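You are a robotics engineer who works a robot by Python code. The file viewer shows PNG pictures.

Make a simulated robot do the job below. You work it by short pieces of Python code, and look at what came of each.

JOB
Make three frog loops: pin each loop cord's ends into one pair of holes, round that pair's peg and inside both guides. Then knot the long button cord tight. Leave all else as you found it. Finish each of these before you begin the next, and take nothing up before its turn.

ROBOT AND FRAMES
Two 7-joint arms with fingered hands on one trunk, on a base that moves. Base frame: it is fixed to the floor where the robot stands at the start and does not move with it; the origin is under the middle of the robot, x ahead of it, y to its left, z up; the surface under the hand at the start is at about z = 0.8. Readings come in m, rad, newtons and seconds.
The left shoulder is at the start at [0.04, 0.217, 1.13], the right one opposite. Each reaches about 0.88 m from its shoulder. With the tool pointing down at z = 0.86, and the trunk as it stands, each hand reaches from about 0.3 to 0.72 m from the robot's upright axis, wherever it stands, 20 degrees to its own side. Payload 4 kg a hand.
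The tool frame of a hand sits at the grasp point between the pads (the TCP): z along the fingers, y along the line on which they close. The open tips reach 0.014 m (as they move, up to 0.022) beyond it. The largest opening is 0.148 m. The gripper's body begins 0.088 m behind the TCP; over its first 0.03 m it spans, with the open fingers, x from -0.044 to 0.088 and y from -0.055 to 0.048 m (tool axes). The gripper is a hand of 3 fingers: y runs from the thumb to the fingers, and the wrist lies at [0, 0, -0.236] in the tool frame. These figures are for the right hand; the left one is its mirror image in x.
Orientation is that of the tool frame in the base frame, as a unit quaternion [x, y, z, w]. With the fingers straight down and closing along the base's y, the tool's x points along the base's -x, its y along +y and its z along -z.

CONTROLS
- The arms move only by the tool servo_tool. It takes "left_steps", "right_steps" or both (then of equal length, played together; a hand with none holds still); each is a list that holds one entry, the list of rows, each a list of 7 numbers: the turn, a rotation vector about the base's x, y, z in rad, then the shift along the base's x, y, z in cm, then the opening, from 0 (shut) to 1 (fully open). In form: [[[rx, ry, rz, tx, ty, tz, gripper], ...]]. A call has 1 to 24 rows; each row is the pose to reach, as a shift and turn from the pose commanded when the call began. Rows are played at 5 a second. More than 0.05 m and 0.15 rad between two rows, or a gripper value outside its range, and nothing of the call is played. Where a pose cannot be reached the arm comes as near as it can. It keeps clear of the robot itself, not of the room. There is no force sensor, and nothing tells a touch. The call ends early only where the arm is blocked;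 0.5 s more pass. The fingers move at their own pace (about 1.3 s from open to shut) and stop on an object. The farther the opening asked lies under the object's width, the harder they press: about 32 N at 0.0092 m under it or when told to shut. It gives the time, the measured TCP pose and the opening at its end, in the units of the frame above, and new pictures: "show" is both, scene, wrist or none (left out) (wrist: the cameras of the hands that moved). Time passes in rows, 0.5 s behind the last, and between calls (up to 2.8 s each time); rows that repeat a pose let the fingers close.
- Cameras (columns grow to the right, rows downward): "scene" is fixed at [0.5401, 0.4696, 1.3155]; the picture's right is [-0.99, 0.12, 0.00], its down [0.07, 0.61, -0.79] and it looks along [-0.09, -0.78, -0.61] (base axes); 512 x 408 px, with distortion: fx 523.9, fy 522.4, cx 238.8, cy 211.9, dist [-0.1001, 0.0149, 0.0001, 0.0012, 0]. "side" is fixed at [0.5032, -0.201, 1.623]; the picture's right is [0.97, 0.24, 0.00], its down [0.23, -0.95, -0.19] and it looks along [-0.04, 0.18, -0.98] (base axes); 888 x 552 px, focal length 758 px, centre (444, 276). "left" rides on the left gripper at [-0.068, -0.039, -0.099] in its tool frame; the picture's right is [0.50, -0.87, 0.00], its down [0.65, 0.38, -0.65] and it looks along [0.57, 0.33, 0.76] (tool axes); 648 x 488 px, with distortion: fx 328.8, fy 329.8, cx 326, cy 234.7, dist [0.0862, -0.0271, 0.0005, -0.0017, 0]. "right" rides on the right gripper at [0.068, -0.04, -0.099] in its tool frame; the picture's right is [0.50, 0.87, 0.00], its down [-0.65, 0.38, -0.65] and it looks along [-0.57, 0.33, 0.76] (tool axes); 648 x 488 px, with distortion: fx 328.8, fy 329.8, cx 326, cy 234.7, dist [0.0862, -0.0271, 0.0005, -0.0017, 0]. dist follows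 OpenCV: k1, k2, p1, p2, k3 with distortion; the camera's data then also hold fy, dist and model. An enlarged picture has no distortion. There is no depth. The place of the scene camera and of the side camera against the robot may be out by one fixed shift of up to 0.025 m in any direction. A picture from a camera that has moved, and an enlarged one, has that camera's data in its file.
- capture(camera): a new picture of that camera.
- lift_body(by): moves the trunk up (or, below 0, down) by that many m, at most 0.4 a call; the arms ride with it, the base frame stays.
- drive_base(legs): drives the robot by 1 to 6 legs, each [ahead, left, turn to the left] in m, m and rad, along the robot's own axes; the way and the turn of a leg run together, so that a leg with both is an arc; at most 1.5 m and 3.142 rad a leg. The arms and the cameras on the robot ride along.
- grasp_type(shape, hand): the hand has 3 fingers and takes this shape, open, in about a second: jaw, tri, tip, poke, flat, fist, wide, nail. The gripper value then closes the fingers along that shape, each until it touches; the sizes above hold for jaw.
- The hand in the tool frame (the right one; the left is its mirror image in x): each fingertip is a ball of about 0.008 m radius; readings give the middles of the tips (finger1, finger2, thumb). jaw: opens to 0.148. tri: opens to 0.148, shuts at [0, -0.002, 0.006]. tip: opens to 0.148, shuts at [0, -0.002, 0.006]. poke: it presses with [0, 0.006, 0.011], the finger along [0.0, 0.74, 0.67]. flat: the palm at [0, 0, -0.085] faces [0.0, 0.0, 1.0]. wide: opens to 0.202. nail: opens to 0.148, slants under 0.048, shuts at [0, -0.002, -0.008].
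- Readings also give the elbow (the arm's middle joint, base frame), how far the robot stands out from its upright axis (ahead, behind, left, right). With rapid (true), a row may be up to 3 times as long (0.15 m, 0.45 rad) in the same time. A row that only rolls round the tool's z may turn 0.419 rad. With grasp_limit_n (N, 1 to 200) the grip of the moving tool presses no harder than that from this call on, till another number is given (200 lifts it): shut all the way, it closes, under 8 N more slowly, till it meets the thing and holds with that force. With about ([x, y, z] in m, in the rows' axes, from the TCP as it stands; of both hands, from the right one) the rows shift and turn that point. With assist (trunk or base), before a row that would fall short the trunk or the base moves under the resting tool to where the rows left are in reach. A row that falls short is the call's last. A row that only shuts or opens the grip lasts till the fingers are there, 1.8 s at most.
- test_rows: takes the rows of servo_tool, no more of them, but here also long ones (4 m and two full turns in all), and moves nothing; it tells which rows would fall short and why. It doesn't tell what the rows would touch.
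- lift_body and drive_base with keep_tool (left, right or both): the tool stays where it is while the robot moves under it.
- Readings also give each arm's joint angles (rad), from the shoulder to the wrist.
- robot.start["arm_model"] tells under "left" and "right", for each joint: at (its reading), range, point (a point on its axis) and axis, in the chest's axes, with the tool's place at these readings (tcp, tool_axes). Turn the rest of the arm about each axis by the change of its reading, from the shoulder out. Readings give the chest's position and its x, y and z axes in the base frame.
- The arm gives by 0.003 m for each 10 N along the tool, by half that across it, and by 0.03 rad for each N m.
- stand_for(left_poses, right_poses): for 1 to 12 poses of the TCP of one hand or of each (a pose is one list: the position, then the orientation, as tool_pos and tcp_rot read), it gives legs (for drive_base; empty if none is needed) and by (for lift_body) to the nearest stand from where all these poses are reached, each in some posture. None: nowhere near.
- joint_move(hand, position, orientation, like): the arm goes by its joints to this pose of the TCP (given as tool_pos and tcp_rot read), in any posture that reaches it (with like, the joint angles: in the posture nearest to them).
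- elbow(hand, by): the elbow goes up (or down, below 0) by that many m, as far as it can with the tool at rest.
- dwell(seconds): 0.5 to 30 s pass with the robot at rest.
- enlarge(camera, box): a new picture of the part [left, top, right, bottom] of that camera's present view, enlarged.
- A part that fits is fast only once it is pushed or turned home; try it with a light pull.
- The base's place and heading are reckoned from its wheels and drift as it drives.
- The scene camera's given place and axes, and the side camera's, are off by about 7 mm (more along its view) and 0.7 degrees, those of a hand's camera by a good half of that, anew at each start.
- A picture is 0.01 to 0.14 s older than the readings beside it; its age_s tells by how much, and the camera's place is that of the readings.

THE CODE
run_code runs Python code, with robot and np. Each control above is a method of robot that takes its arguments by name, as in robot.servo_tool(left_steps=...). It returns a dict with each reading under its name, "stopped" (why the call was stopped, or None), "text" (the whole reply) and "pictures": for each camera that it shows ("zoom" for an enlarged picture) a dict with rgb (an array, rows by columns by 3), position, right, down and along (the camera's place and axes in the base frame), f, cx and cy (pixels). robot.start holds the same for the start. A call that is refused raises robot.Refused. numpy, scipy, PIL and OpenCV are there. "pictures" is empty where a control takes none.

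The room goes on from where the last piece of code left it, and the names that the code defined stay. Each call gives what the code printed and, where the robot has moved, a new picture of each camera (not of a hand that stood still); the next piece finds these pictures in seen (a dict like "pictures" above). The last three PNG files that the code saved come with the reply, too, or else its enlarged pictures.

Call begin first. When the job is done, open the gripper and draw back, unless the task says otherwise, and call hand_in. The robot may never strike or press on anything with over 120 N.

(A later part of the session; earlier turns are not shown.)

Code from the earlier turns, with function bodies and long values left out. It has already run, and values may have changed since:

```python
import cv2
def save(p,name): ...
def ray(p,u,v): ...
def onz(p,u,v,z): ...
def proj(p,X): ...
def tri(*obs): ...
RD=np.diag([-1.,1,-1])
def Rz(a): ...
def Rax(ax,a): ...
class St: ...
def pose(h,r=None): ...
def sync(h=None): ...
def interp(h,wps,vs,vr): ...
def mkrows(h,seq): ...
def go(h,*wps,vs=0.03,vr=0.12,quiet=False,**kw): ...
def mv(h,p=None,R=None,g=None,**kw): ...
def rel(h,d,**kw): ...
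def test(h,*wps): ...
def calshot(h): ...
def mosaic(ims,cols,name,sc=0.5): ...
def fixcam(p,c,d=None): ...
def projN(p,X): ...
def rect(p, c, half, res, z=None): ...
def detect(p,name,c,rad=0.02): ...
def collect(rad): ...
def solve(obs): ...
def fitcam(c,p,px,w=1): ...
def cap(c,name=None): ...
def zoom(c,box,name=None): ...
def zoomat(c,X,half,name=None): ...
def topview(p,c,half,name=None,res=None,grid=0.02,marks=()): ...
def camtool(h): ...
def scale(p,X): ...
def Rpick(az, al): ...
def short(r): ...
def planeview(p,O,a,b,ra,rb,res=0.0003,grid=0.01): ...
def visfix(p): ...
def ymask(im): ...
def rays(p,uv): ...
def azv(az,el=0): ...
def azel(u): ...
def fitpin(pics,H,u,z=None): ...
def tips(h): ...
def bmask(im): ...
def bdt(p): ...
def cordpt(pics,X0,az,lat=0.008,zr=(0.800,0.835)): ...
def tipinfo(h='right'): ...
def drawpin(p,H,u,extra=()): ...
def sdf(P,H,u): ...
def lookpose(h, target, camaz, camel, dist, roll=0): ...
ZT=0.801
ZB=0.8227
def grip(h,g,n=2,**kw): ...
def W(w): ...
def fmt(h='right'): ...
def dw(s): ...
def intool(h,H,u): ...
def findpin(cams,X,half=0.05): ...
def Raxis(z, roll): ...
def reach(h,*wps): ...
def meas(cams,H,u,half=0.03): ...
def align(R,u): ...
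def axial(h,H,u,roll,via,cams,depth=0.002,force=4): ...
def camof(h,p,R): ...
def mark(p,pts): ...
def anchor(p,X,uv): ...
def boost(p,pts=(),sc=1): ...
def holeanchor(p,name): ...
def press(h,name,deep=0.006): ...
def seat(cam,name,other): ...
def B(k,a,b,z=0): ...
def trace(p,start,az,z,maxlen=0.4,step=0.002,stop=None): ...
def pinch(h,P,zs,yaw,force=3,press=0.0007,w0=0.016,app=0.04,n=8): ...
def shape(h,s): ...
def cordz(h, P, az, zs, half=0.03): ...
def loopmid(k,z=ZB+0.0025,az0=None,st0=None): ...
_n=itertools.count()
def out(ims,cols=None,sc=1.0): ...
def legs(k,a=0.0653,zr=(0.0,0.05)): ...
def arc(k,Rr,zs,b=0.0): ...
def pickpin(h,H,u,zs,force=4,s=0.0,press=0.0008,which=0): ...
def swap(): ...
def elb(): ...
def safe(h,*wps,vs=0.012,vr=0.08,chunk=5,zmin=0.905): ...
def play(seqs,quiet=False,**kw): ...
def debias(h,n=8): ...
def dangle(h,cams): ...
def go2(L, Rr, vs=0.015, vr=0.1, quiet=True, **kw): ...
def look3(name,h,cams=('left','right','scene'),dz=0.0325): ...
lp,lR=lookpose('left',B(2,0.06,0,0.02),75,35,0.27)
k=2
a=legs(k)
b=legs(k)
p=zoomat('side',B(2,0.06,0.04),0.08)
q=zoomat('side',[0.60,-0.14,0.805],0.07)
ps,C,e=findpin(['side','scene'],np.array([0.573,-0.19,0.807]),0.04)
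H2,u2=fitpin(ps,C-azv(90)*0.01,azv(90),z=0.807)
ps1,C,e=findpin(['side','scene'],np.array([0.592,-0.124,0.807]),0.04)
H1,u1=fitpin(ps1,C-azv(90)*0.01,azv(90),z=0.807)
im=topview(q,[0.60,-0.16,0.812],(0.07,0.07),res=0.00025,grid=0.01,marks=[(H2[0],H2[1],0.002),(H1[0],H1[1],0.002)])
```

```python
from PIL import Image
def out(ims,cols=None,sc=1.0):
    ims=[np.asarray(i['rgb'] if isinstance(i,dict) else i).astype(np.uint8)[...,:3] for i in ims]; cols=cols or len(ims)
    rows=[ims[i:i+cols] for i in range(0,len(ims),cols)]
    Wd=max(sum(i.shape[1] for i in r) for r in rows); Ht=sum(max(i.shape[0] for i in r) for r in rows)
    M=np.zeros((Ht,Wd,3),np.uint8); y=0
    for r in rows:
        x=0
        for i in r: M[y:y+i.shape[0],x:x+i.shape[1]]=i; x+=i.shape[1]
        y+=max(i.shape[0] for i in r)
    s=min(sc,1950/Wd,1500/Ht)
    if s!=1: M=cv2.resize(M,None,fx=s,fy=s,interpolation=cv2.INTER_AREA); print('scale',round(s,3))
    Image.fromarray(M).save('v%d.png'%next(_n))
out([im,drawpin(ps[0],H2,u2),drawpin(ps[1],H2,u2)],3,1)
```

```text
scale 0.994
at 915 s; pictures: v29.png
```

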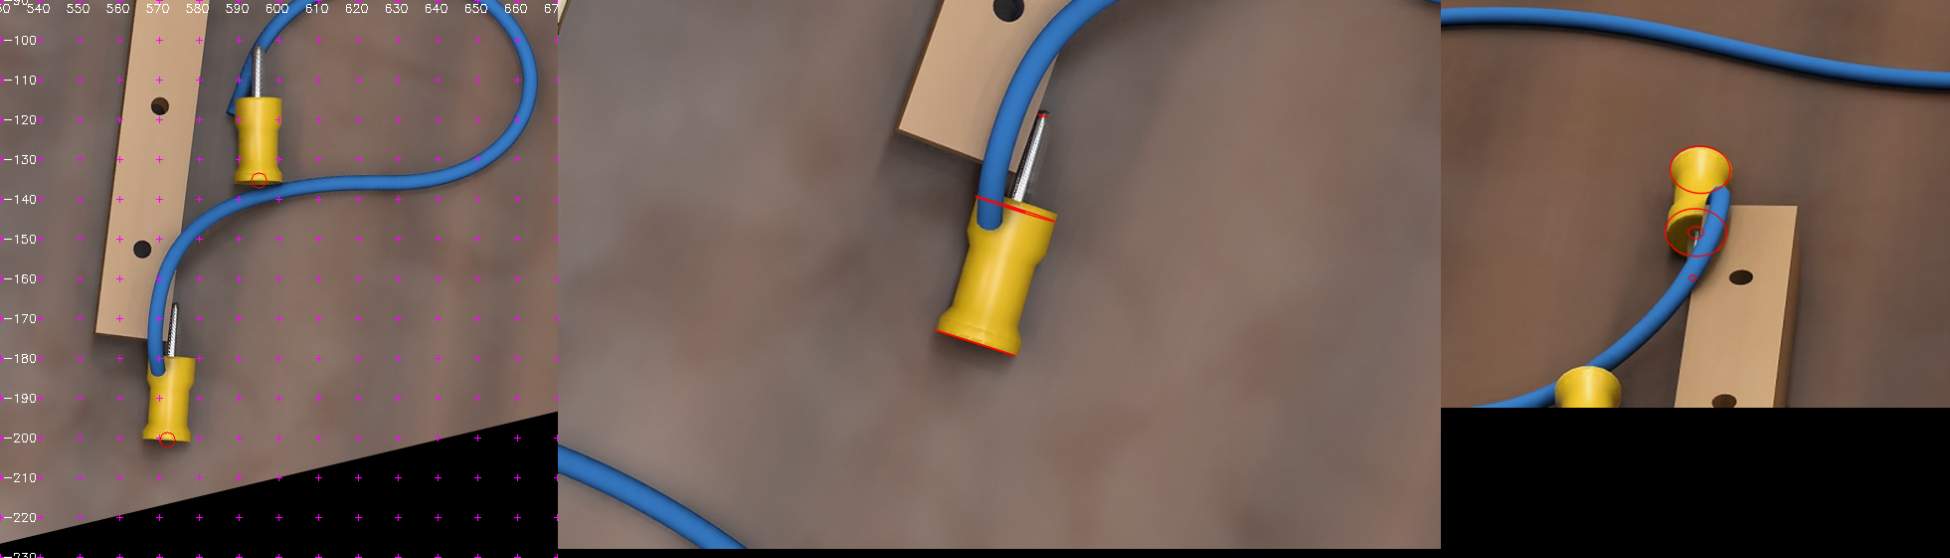

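```python
print(reach('right',([H2[0],H2[1],0.87],Rz(-4)@RD),([H2[0],H2[1],0.815],None),([0.59,-0.12,1.10],None),([0.50,-0.05,1.21],None)))
mv('right',[0.55,-0.23,0.93],Rz(-4)@RD,quiet=True)
ims=pickpin('right',H2,u2,ZT-0.0005); out(ims,2,1)
```

```text
ok
pin head [ 0.5723 -0.2008  0.8065] az,el (86.2, 0.0) medres 0.10
right pos [ 0.5746 -0.2008  0.8156] err [ 2.2914 -0.0317  1.4   ] rerr [-0.11  0.12 -0.21] w 0.024
r [11.4  9.7  8. ] z [6.1 6.5 6.3] w 3.3
r [11.4  9.7  8. ] z [6.1 6.5 6.3] w 3.6
at 923 s; pictures: scene, right, left, side, v30.png
```

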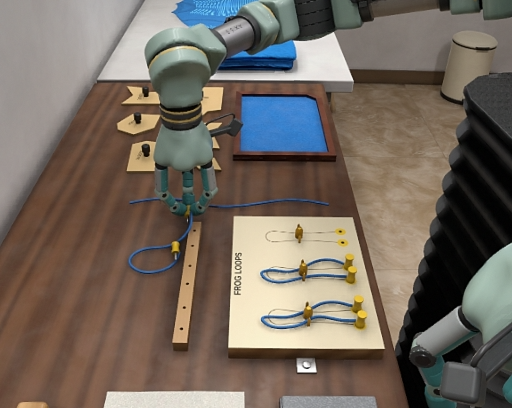

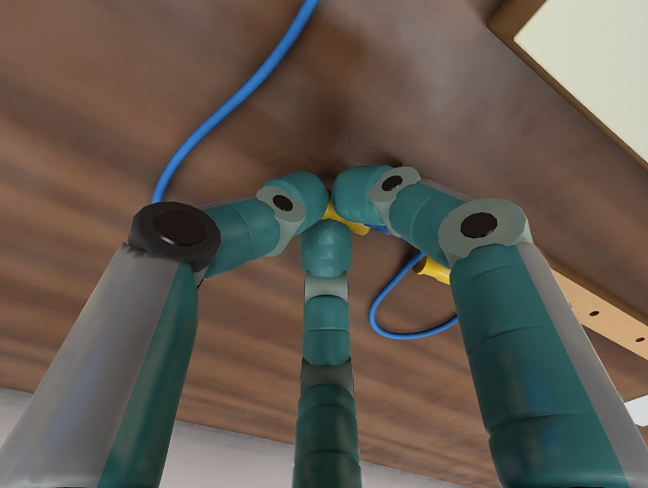

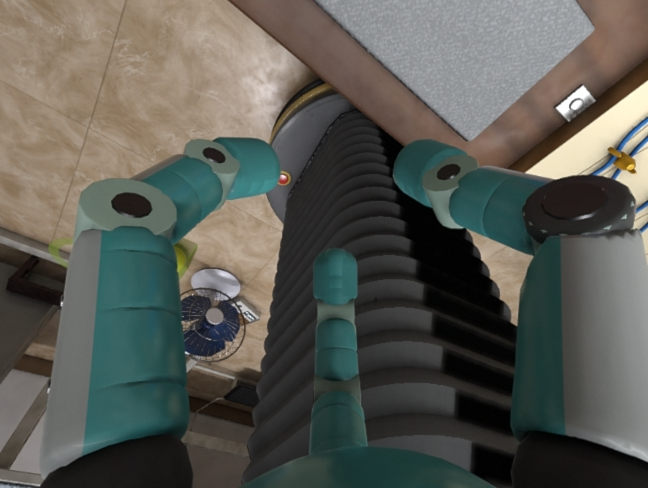

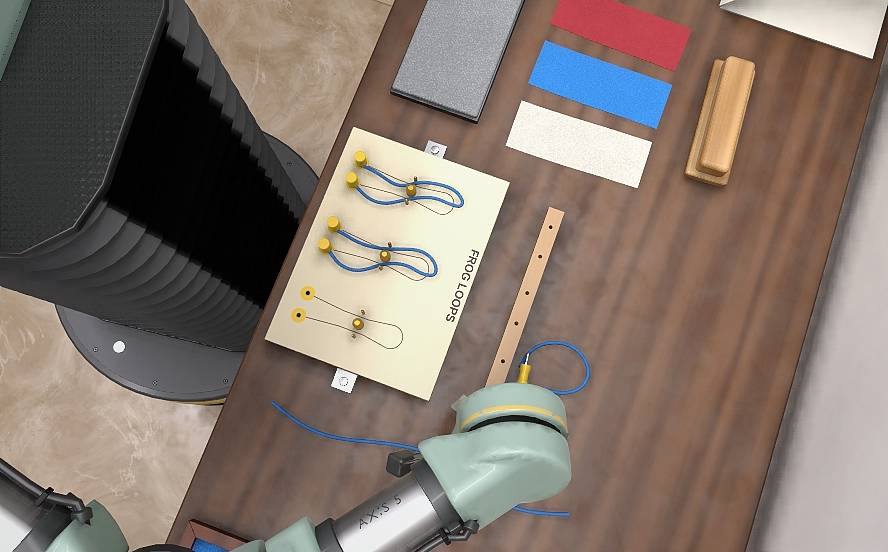

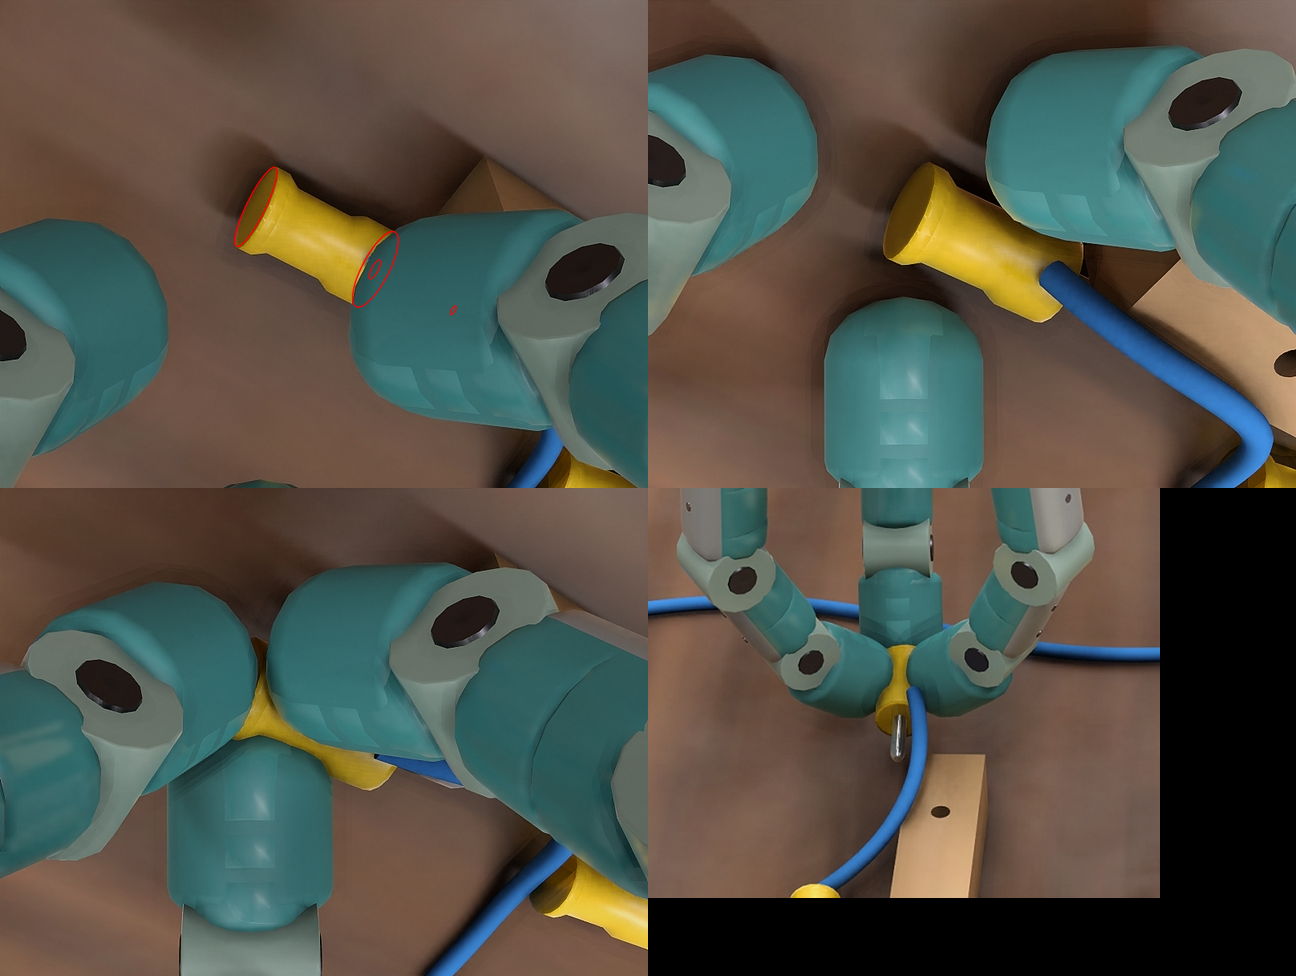

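```python
go('right',([0.585,-0.18,0.90],None),([0.60,-0.125,1.0],None),vs=0.015,quiet=True)
go('right',([0.60,-0.125,1.11],None),vs=0.006,quiet=True)
a=zoomat('scene',[0.60,-0.115,0.85],0.06)
go('right',([0.47,-0.04,1.23],None),vs=0.008,quiet=True); dw(1.5); print(fmt('right'))
H,u,ps=dangle('right',['scene','right'])
out([a]+[drawpin(p,H,u) for p in ps],3,1)
```

```text
r [11.4 10.4  8. ] z [6.1 6.3 6.3] w 2.9
pin head [ 0.4651 -0.042   0.965 ] az,el (62.2, -14.0) medres 0.58
pin head [ 0.4651 -0.0418  0.9652] az,el (60.9, -16.3) medres 0.53
pin head [ 0.4736 -0.0244  0.9602] az,el (-113.1, 16.0) medres 0.66
pin head [ 0.4736 -0.0245  0.9607] az,el (-115.7, 10.4) medres 0.68
-> [ 0.4651 -0.0418  0.9652] (60.9, -16.3)
at 941 s; pictures: scene, right, side, v31.png
```

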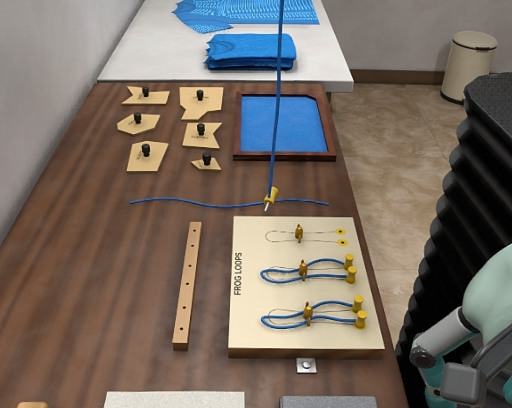

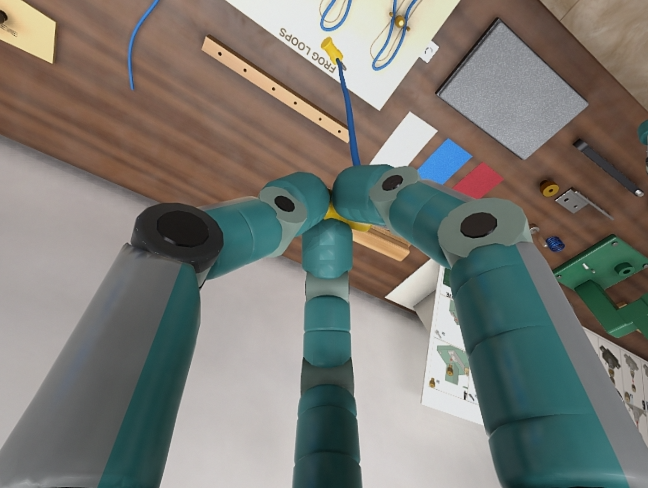

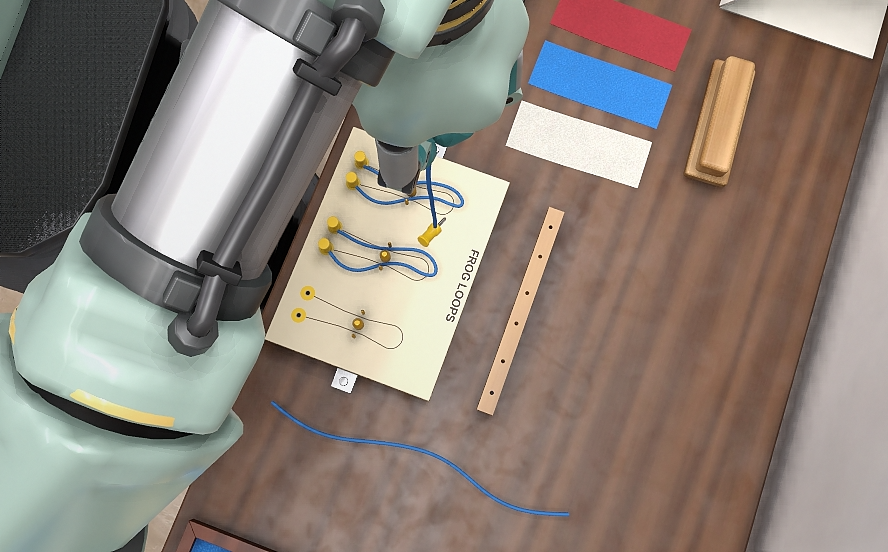

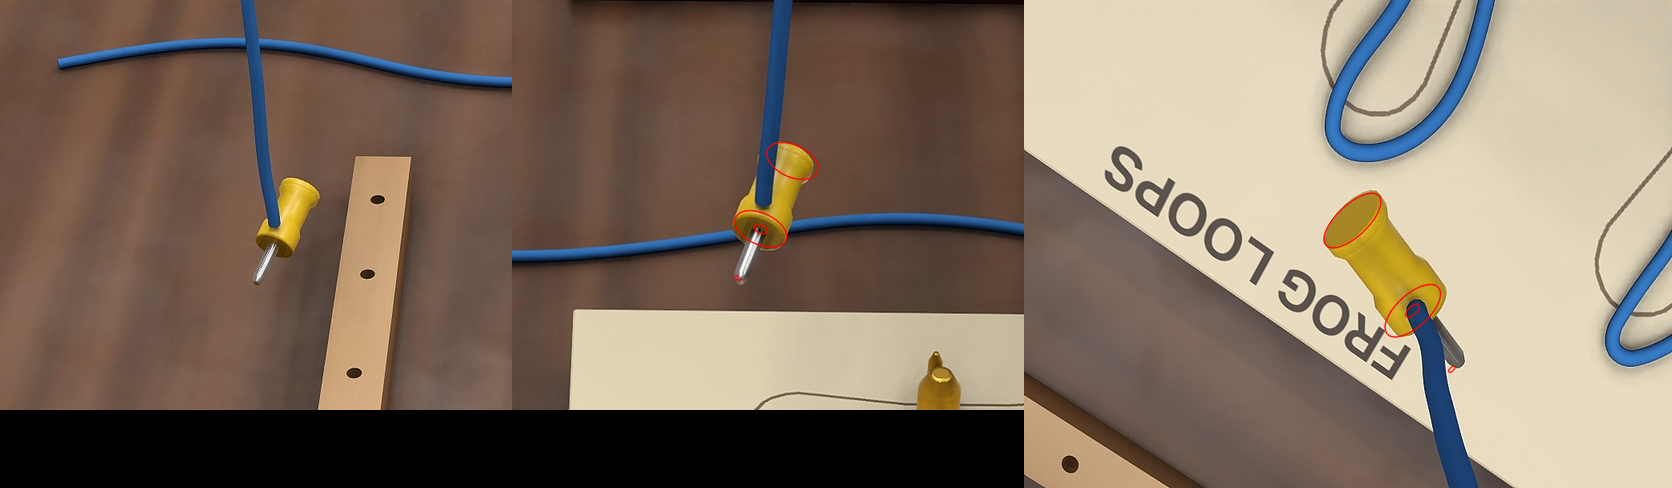

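```python
print(reach('right',([0.635,-0.15,1.12],Rz(0)@RD),([0.635,-0.15,1.06],None),([0.55,-0.14,0.97],Rz(90)@RD),([0.478,-0.125,0.90],Rz(164)@RD),([0.478,-0.125,0.838],None)))
go('right',([0.635,-0.155,1.12],None),vs=0.008,quiet=True); dw(1.0)
go('right',([0.635,-0.155,1.05],None),vs=0.005,quiet=True)
a=zoomat('scene',[0.63,-0.15,0.82],0.06)
go('right',([0.56,-0.14,0.97],Rz(80)@RD),([0.478,-0.125,0.90],Rz(164)@RD),([0.478,-0.125,0.86],None),vs=0.015,quiet=True); print(fmt('right'),elb())
b=zoomat('right',[0.474,-0.135,0.85],0.035); c=zoomat('scene',[0.54,-0.14,0.83],0.12)
out([a,b,c],3,1)
```

```text
ok
r [10.4  9.6  8.4] z [4.8 6.4 6.1] w 4.0 {'left': [0.2024, 0.529, 1.2887], 'right': [0.369, -0.3747, 1.1709]}
at 960 s; pictures: scene, right, side, v32.png
```

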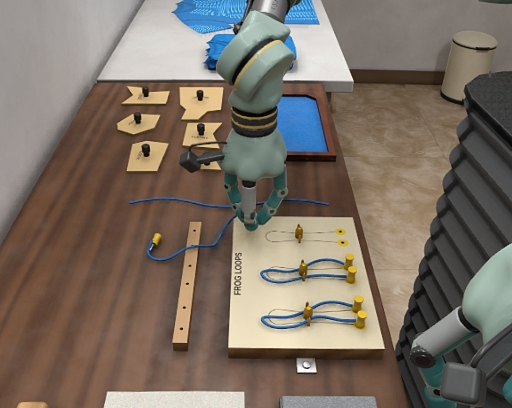

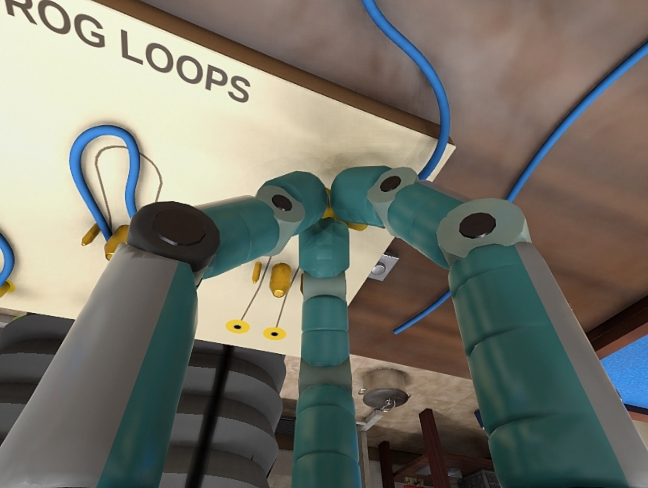

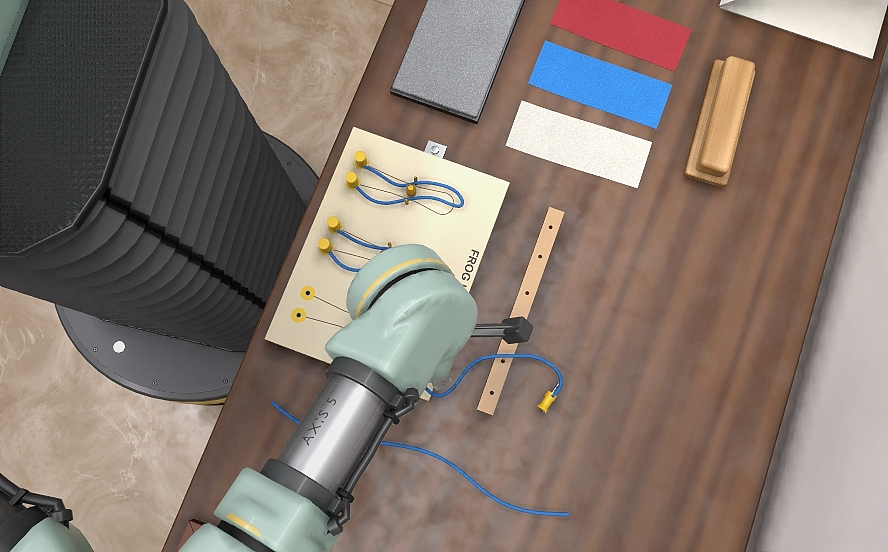

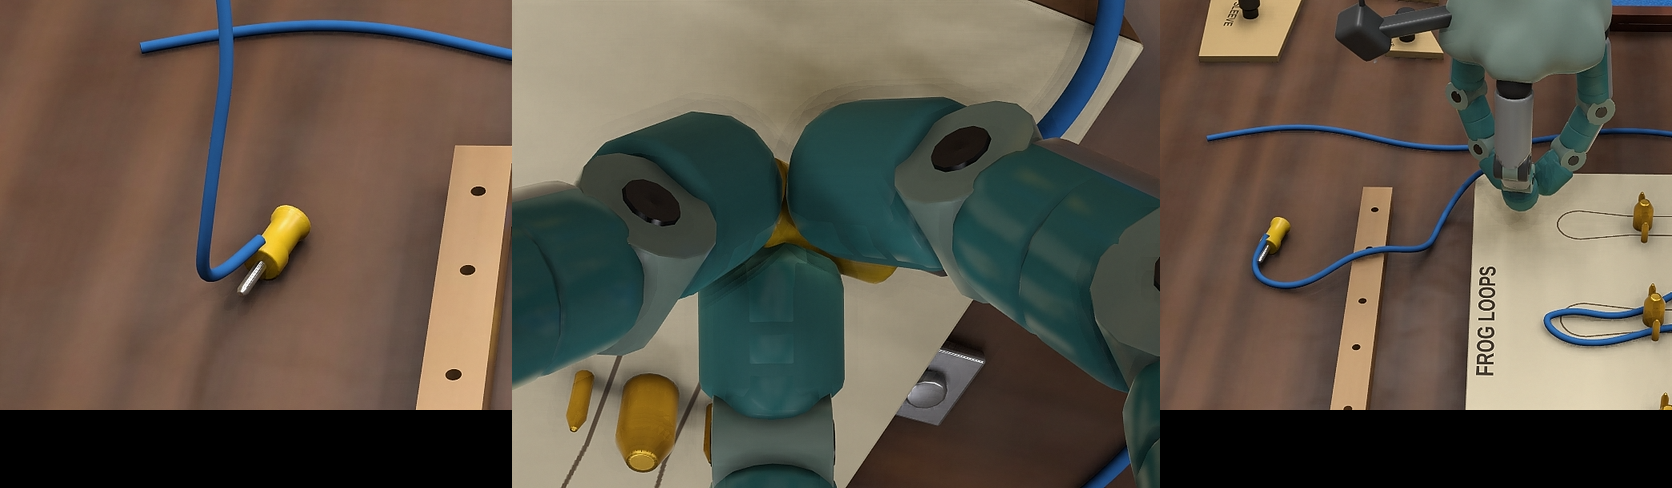

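```python
go('right',([0.475,-0.116,0.85],None),([0.475,-0.116,0.838],None),vs=0.005,quiet=True)
grip('right',W(0.032),n=4)
go('right',([0.475,-0.116,0.87],None),vs=0.008,quiet=True)
go('right',([0.49,-0.16,0.93],Rz(120)@RD),([0.52,-0.30,0.98],Rz(30)@RD),quiet=True)
ps2,C,e=findpin(['side','scene'],np.array([0.472,-0.126,ZB+0.006]),0.04); print(C,e)
H2,u2=fitpin(ps2,C-azv(-110)*0.01,azv(-110),z=ZB+0.006)
ps1,C,e=findpin(['side','scene'],np.array([0.63,-0.155,0.807]),0.04); print(C,e)
H1,u1=fitpin(ps1,C-azv(70)*0.01,azv(70),z=0.807)
out([drawpin(ps2[0],H2,u2),drawpin(ps1[0],H1,u1)],2,1)
```

```text
[ 0.4738 -0.1221  0.8287] [0.00012431224199036683, 0.0001243122419905117]
pin head [ 0.4767 -0.113   0.8287] az,el (-106.7, 0.0) medres 0.26
[ 0.6249 -0.1482  0.8082] [0.0007960073158952826, 0.0007960073158951899]
pin head [ 0.6226 -0.1574  0.807 ] az,el (70.0, 0.0) medres 0.33
at 970 s; pictures: scene, right, side, v33.png
```

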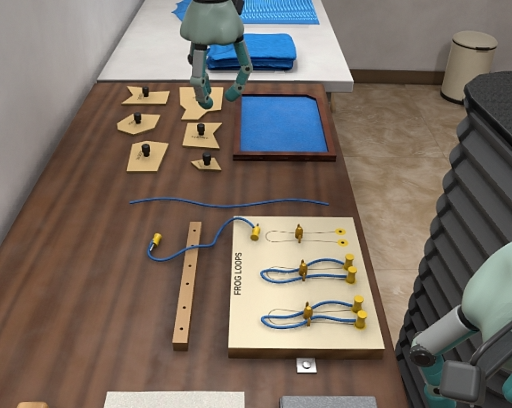

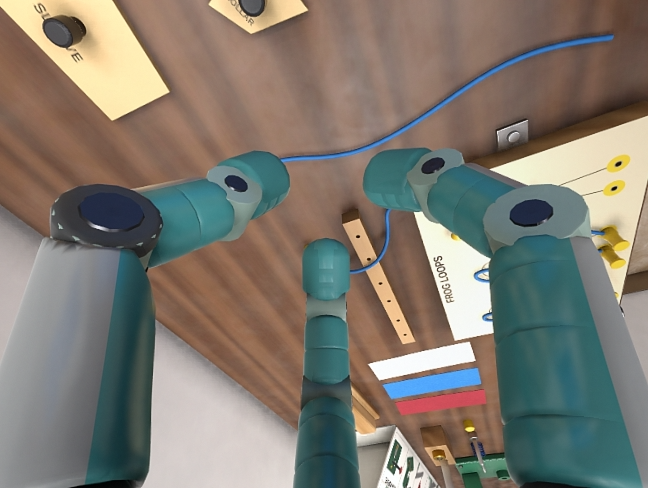

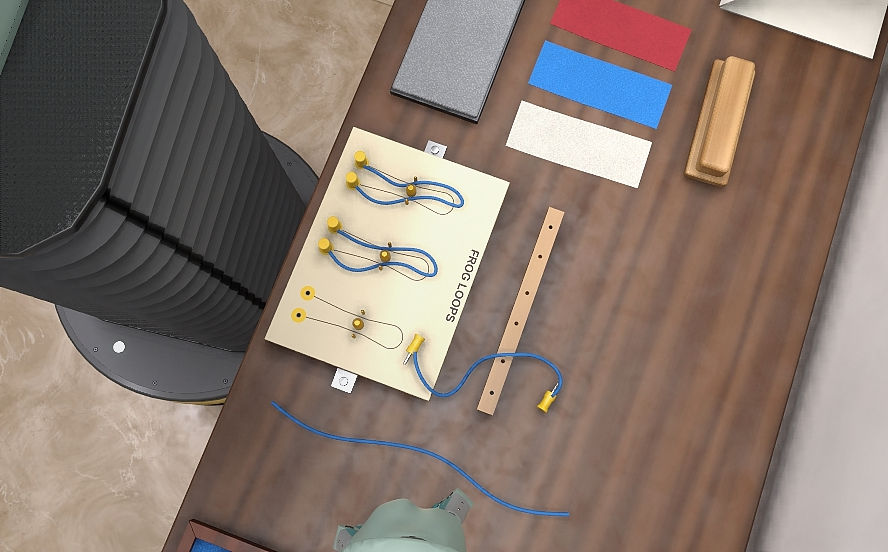

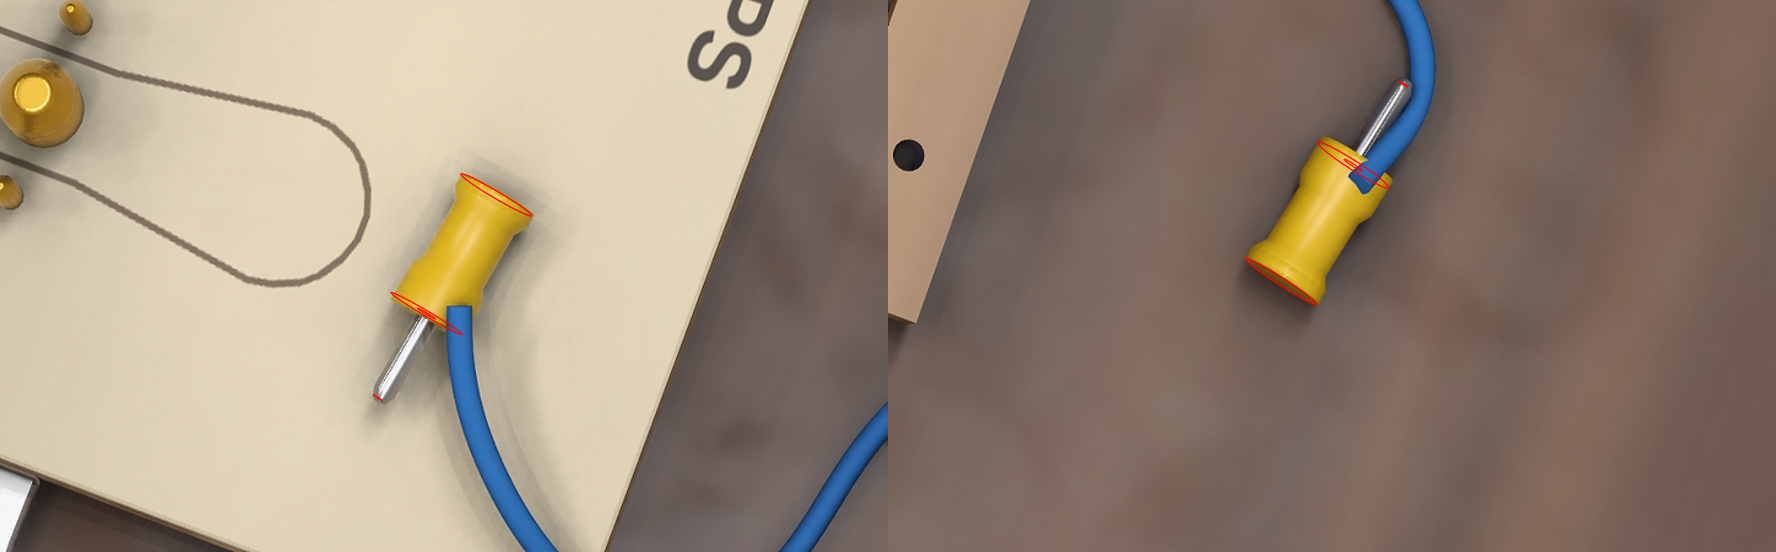

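```python
print(reach('right',([H1[0],H1[1],0.87],Rz(-20)@RD),([H1[0],H1[1],0.815],None)))
mv('right',[0.61,-0.20,0.93],Rz(-20)@RD,quiet=True)
ims=pickpin('right',H1,u1,ZT-0.0005); out(ims,2,0.8)
```

```text
ok
pin head [ 0.6232 -0.1571  0.8065] az,el (70.6, 0.0) medres 0.10
right pos [ 0.6231 -0.1565  0.8159] err [-0.0675  0.5829  1.7   ] rerr [-0.09  0.13  0.06] w 0.0245
r [11.2  9.7  8.4] z [6.4 5.7 6.1] w 4.7
r [11.2  9.7  7.6] z [6.4 5.7 4.1] w 5.3
scale 0.8
at 979 s; pictures: scene, right, side, v34.png
```

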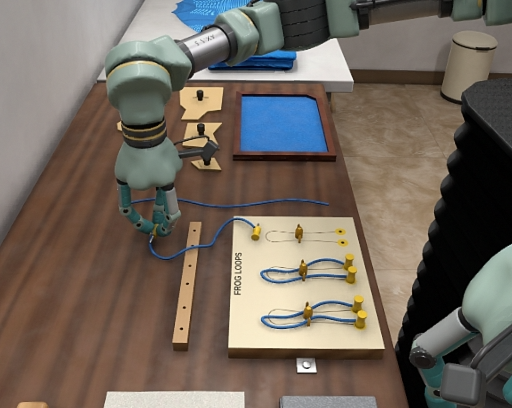

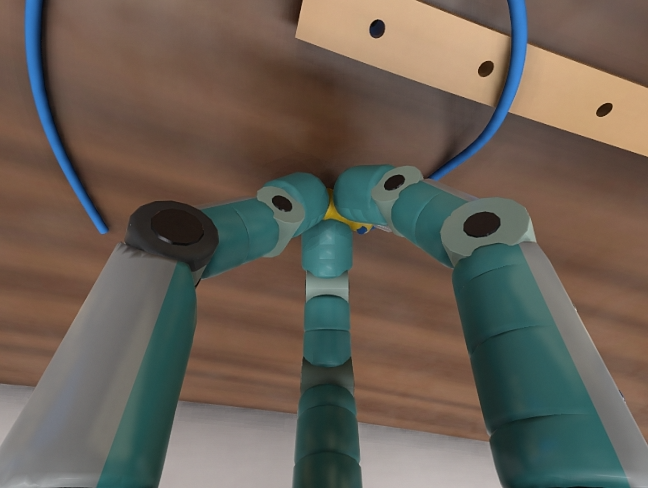

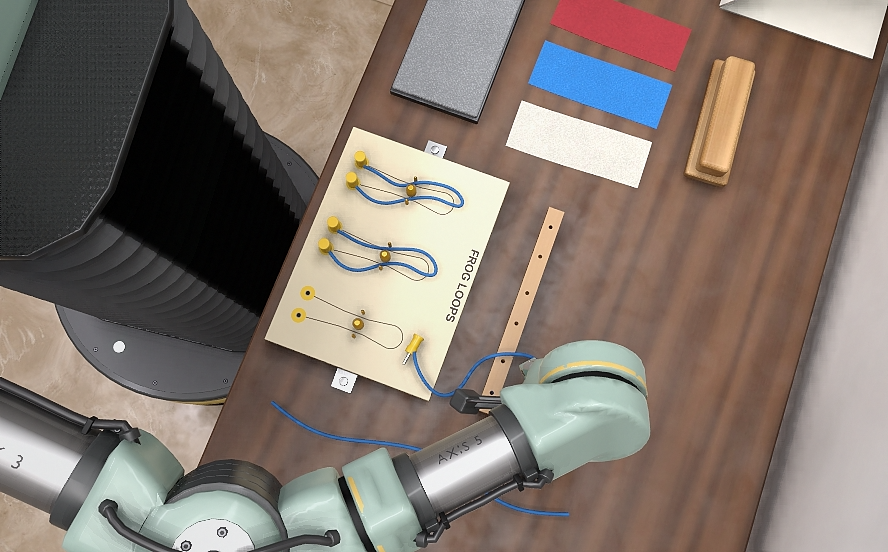

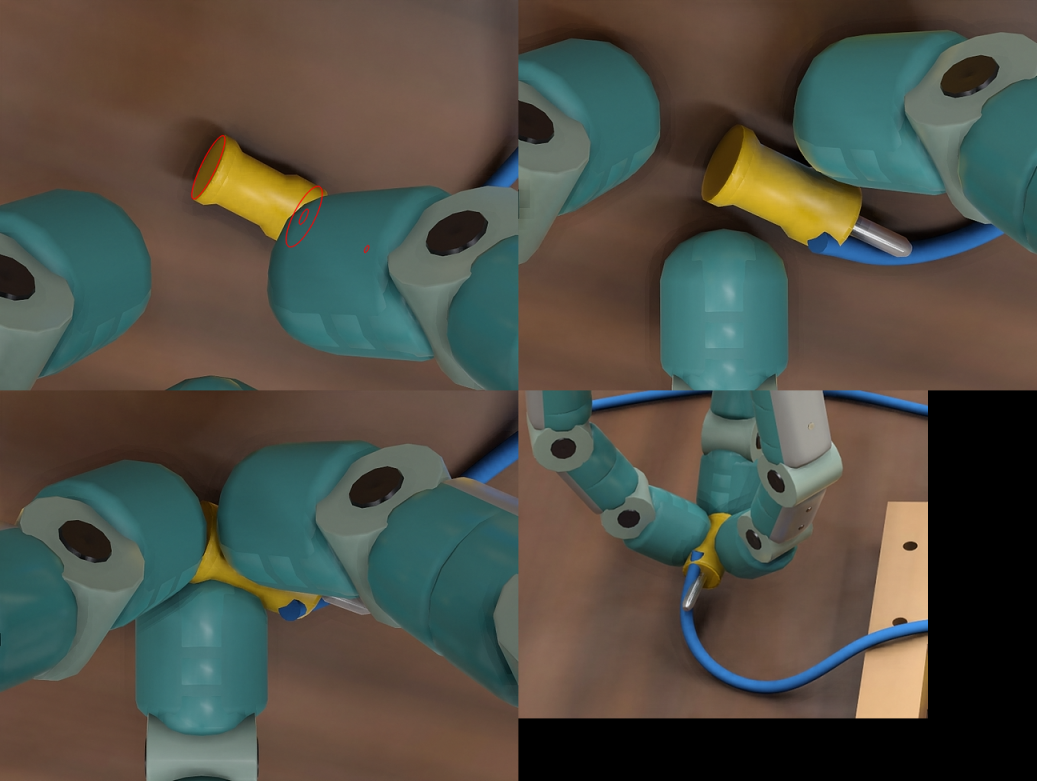

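```python
go('right',([0.58,-0.155,0.93],None),([0.50,-0.15,1.01],Rz(0)@RD),([0.472,-0.147,1.05],None),vs=0.015,quiet=True)
go('right',([0.472,-0.147,1.125],None),vs=0.005,quiet=True)
a=zoomat('scene',[0.47,-0.13,0.86],0.06)
go('right',([0.47,-0.02,1.23],None),vs=0.008,quiet=True); dw(1.5); print(fmt('right'))
H,u,ps=dangle('right',['scene','right'])
out([a]+[drawpin(p,H,u) for p in ps],3,1)
```

```text
r [11.7  9.7  7.4] z [5.8 5.1 4.9] w 5.0
pin head [ 0.4694 -0.0123  0.9706] az,el (61.9, -28.1) medres 0.42
pin head [ 0.4706 -0.014   0.9633] az,el (69.8, 4.7) medres 0.28
pin head [0.4772 0.0052 0.9661] az,el (-108.3, -13.5) medres 0.35
pin head [0.4774 0.0051 0.9658] az,el (-108.8, -10.7) medres 0.31
-> [0.4772 0.0052 0.9661] (-108.3, -13.5)
at 994 s; pictures: scene, right, side, v35.png
```

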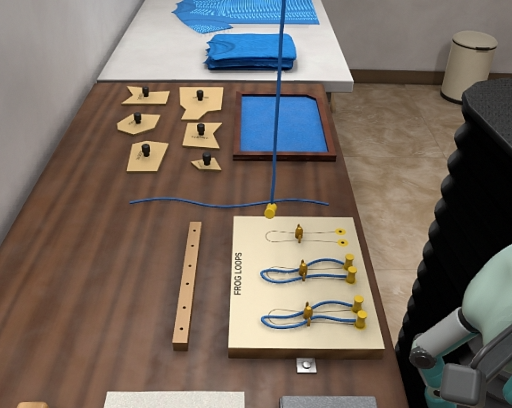

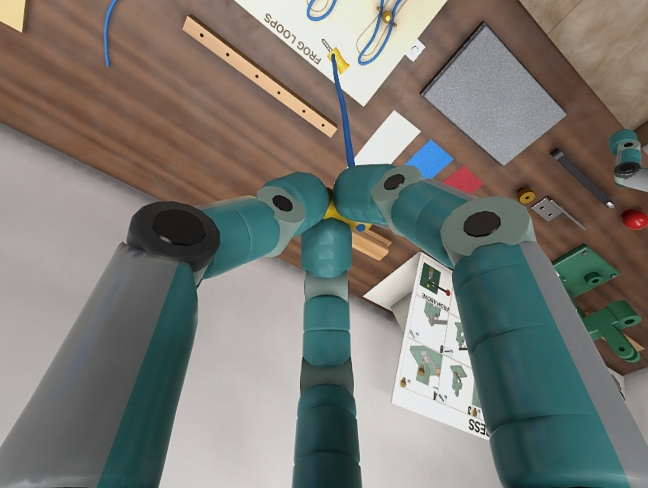

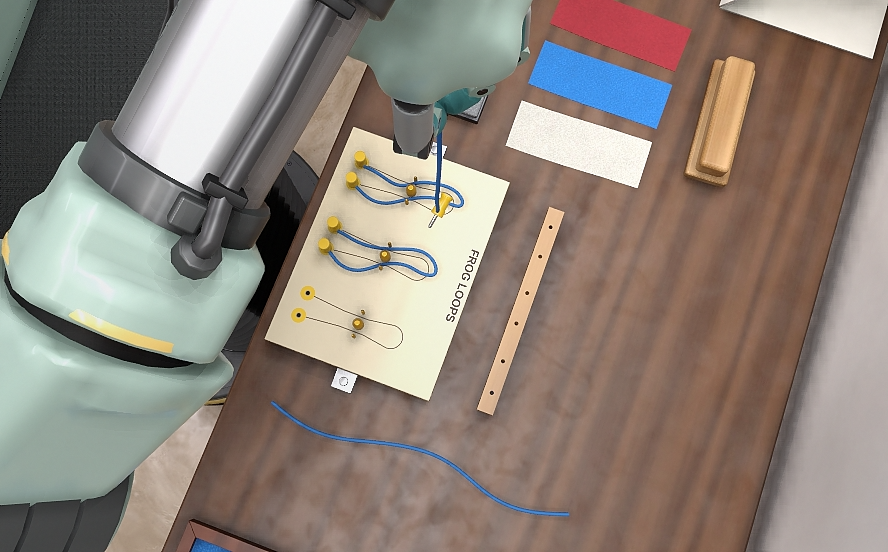

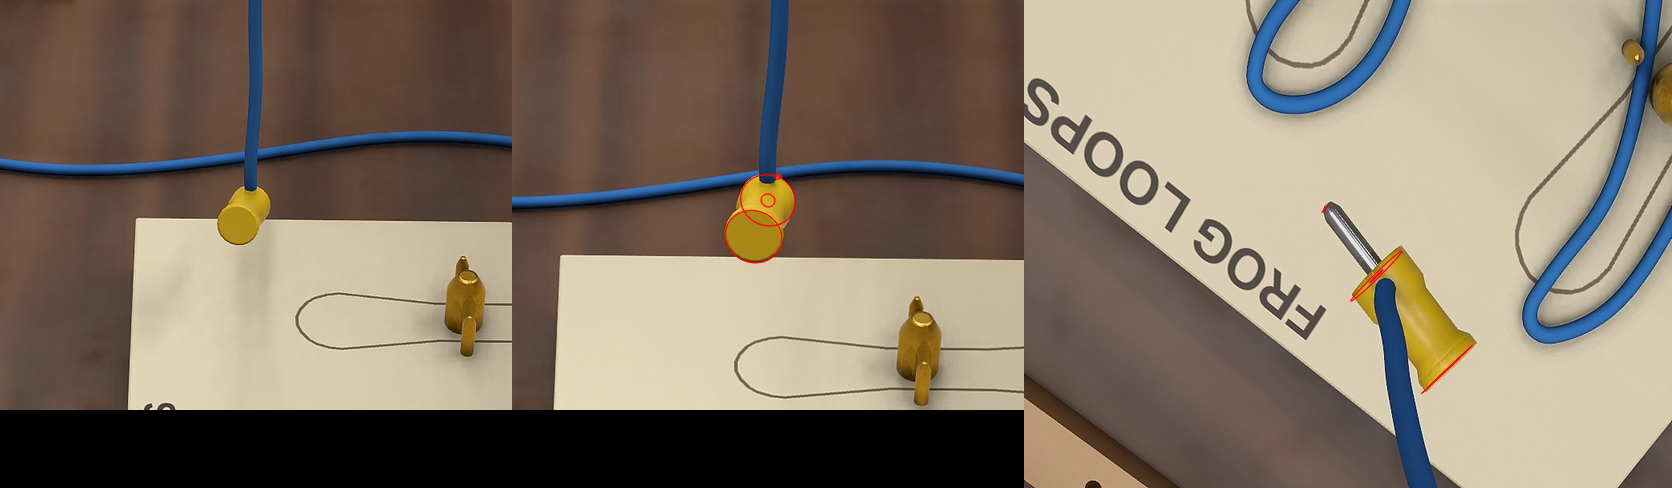

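```python
H,u=axial('left',H,u,-60,[0.47,0.2,1.02],['left','right']); print(elb(),fmt('right'))
```

```text
ok
pin head [0.4763 0.0128 0.9649] az,el (-106.5, -17.7) medres 0.26
pin head [0.4762 0.0123 0.9647] az,el (-103.8, -19.1) medres 0.21
(array([-0.1, -0. , 22.5]), array([-0.045, -0.025,  0.999]))
pin head [0.4752 0.0128 0.9653] az,el (-103.2, -19.1) medres 0.31
[ 1.1  0.7 -2.4] [-0.005 -0.009  1.   ]
r [11.3 10.2  8.3] z [6.  6.3 6.4] w 2.6
{'left': [0.3319, 0.4237, 1.0934], 'right': [0.3525, -0.2541, 1.3608]} r [12.9  9.   7.4] z [4.8 6.  4.9] w 5.3
at 1004 s; pictures: scene, left, side, b.png
```

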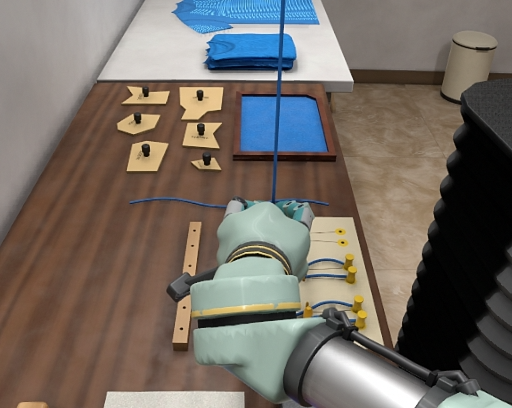

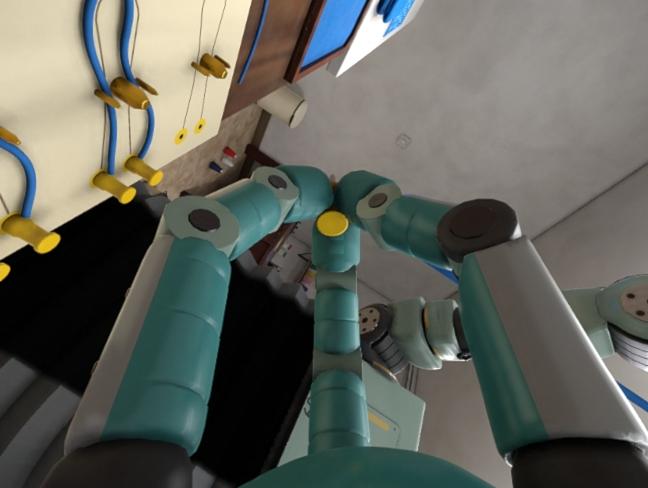

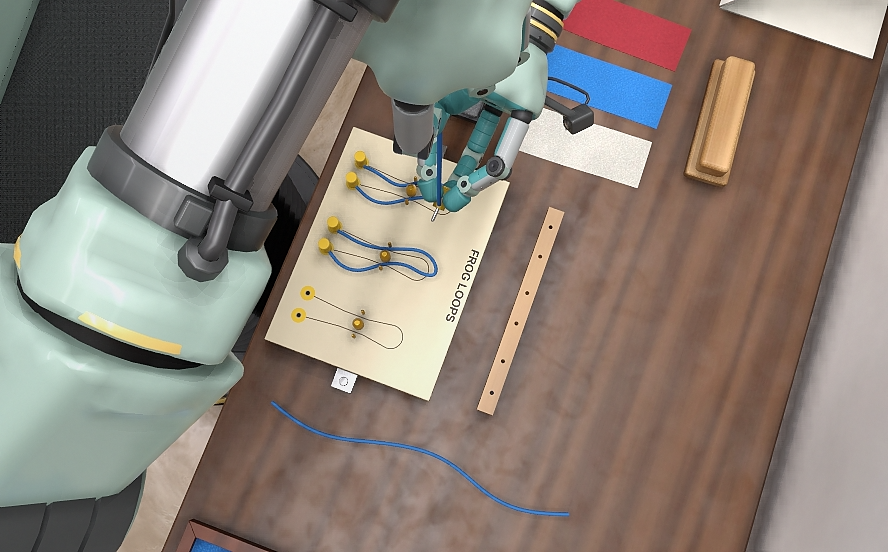

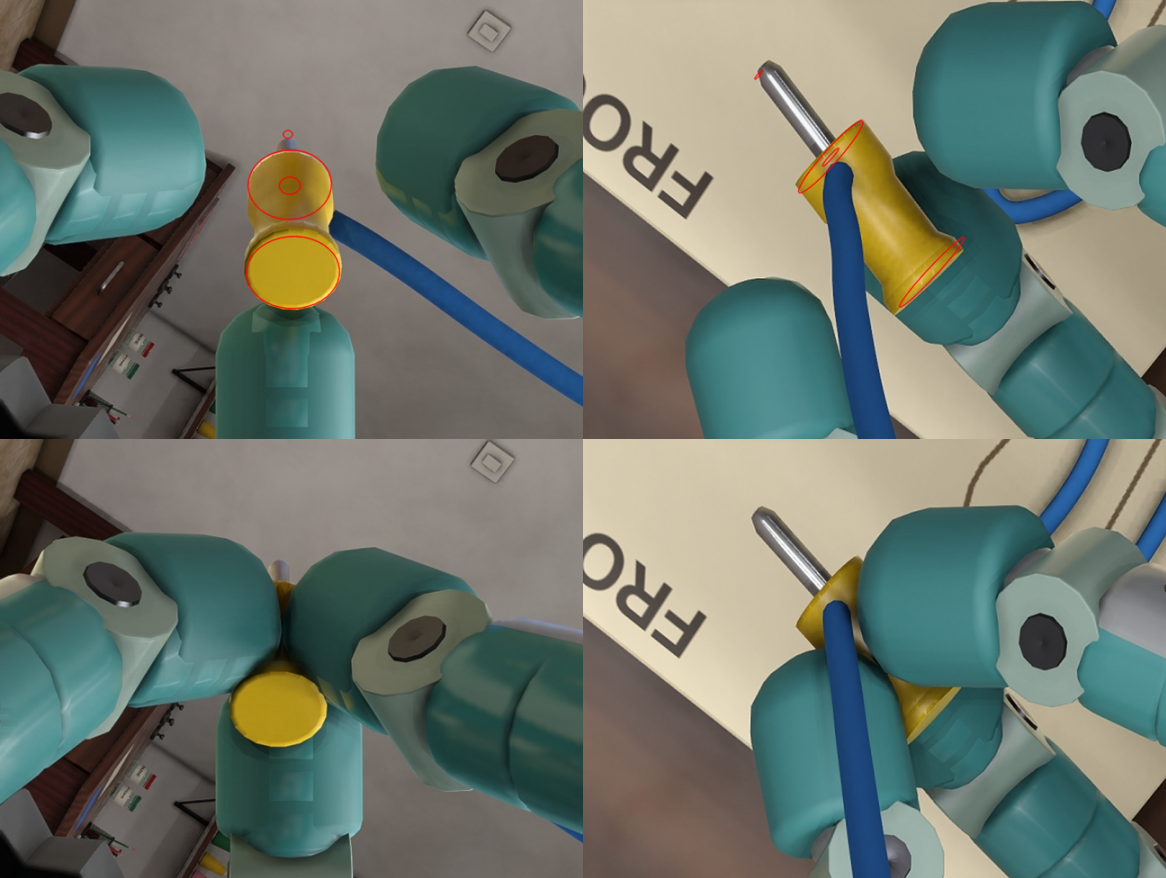

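```python
print(reach('left',([0.485,-0.02,1.0],None),([0.475,-0.06,1.04],Rz(14)@RD),([0.478,-0.125,1.08],None),([0.478,-0.125,1.14],None),([0.45,-0.03,1.25],None)))
go('right',([0.47,-0.10,1.15],None),([0.47,-0.17,1.08],None),vs=0.015,quiet=True)
mv('left',[0.485,-0.02,1.0],vs=0.015,quiet=True)
go('right',([0.475,-0.17,0.92],None),([0.475,-0.145,0.86],None),vs=0.02,quiet=True); print(fmt())
mv('right',[0.475,-0.145,0.8385],vs=0.006,quiet=True)
grip('right',W(0.033),n=4)
go('right',([0.475,-0.15,0.875],None),([0.475,-0.18,0.92],None),([0.47,-0.30,0.98],None),quiet=True)
a=zoomat('side',[0.47,-0.11,0.84],0.06)
out([a],1,1)
```

```text
left row 2, 3, 4, 5 (row 2: the arm would meet the other arm; short by 0.021 m and 0.489 rad; no clear posture reaches the last pose from here; it doe
r [11.4  9.   7.4] z [6.3 6.  4.9] w 4.8
at 1019 s; pictures: scene, right, left, side, v36.png
```

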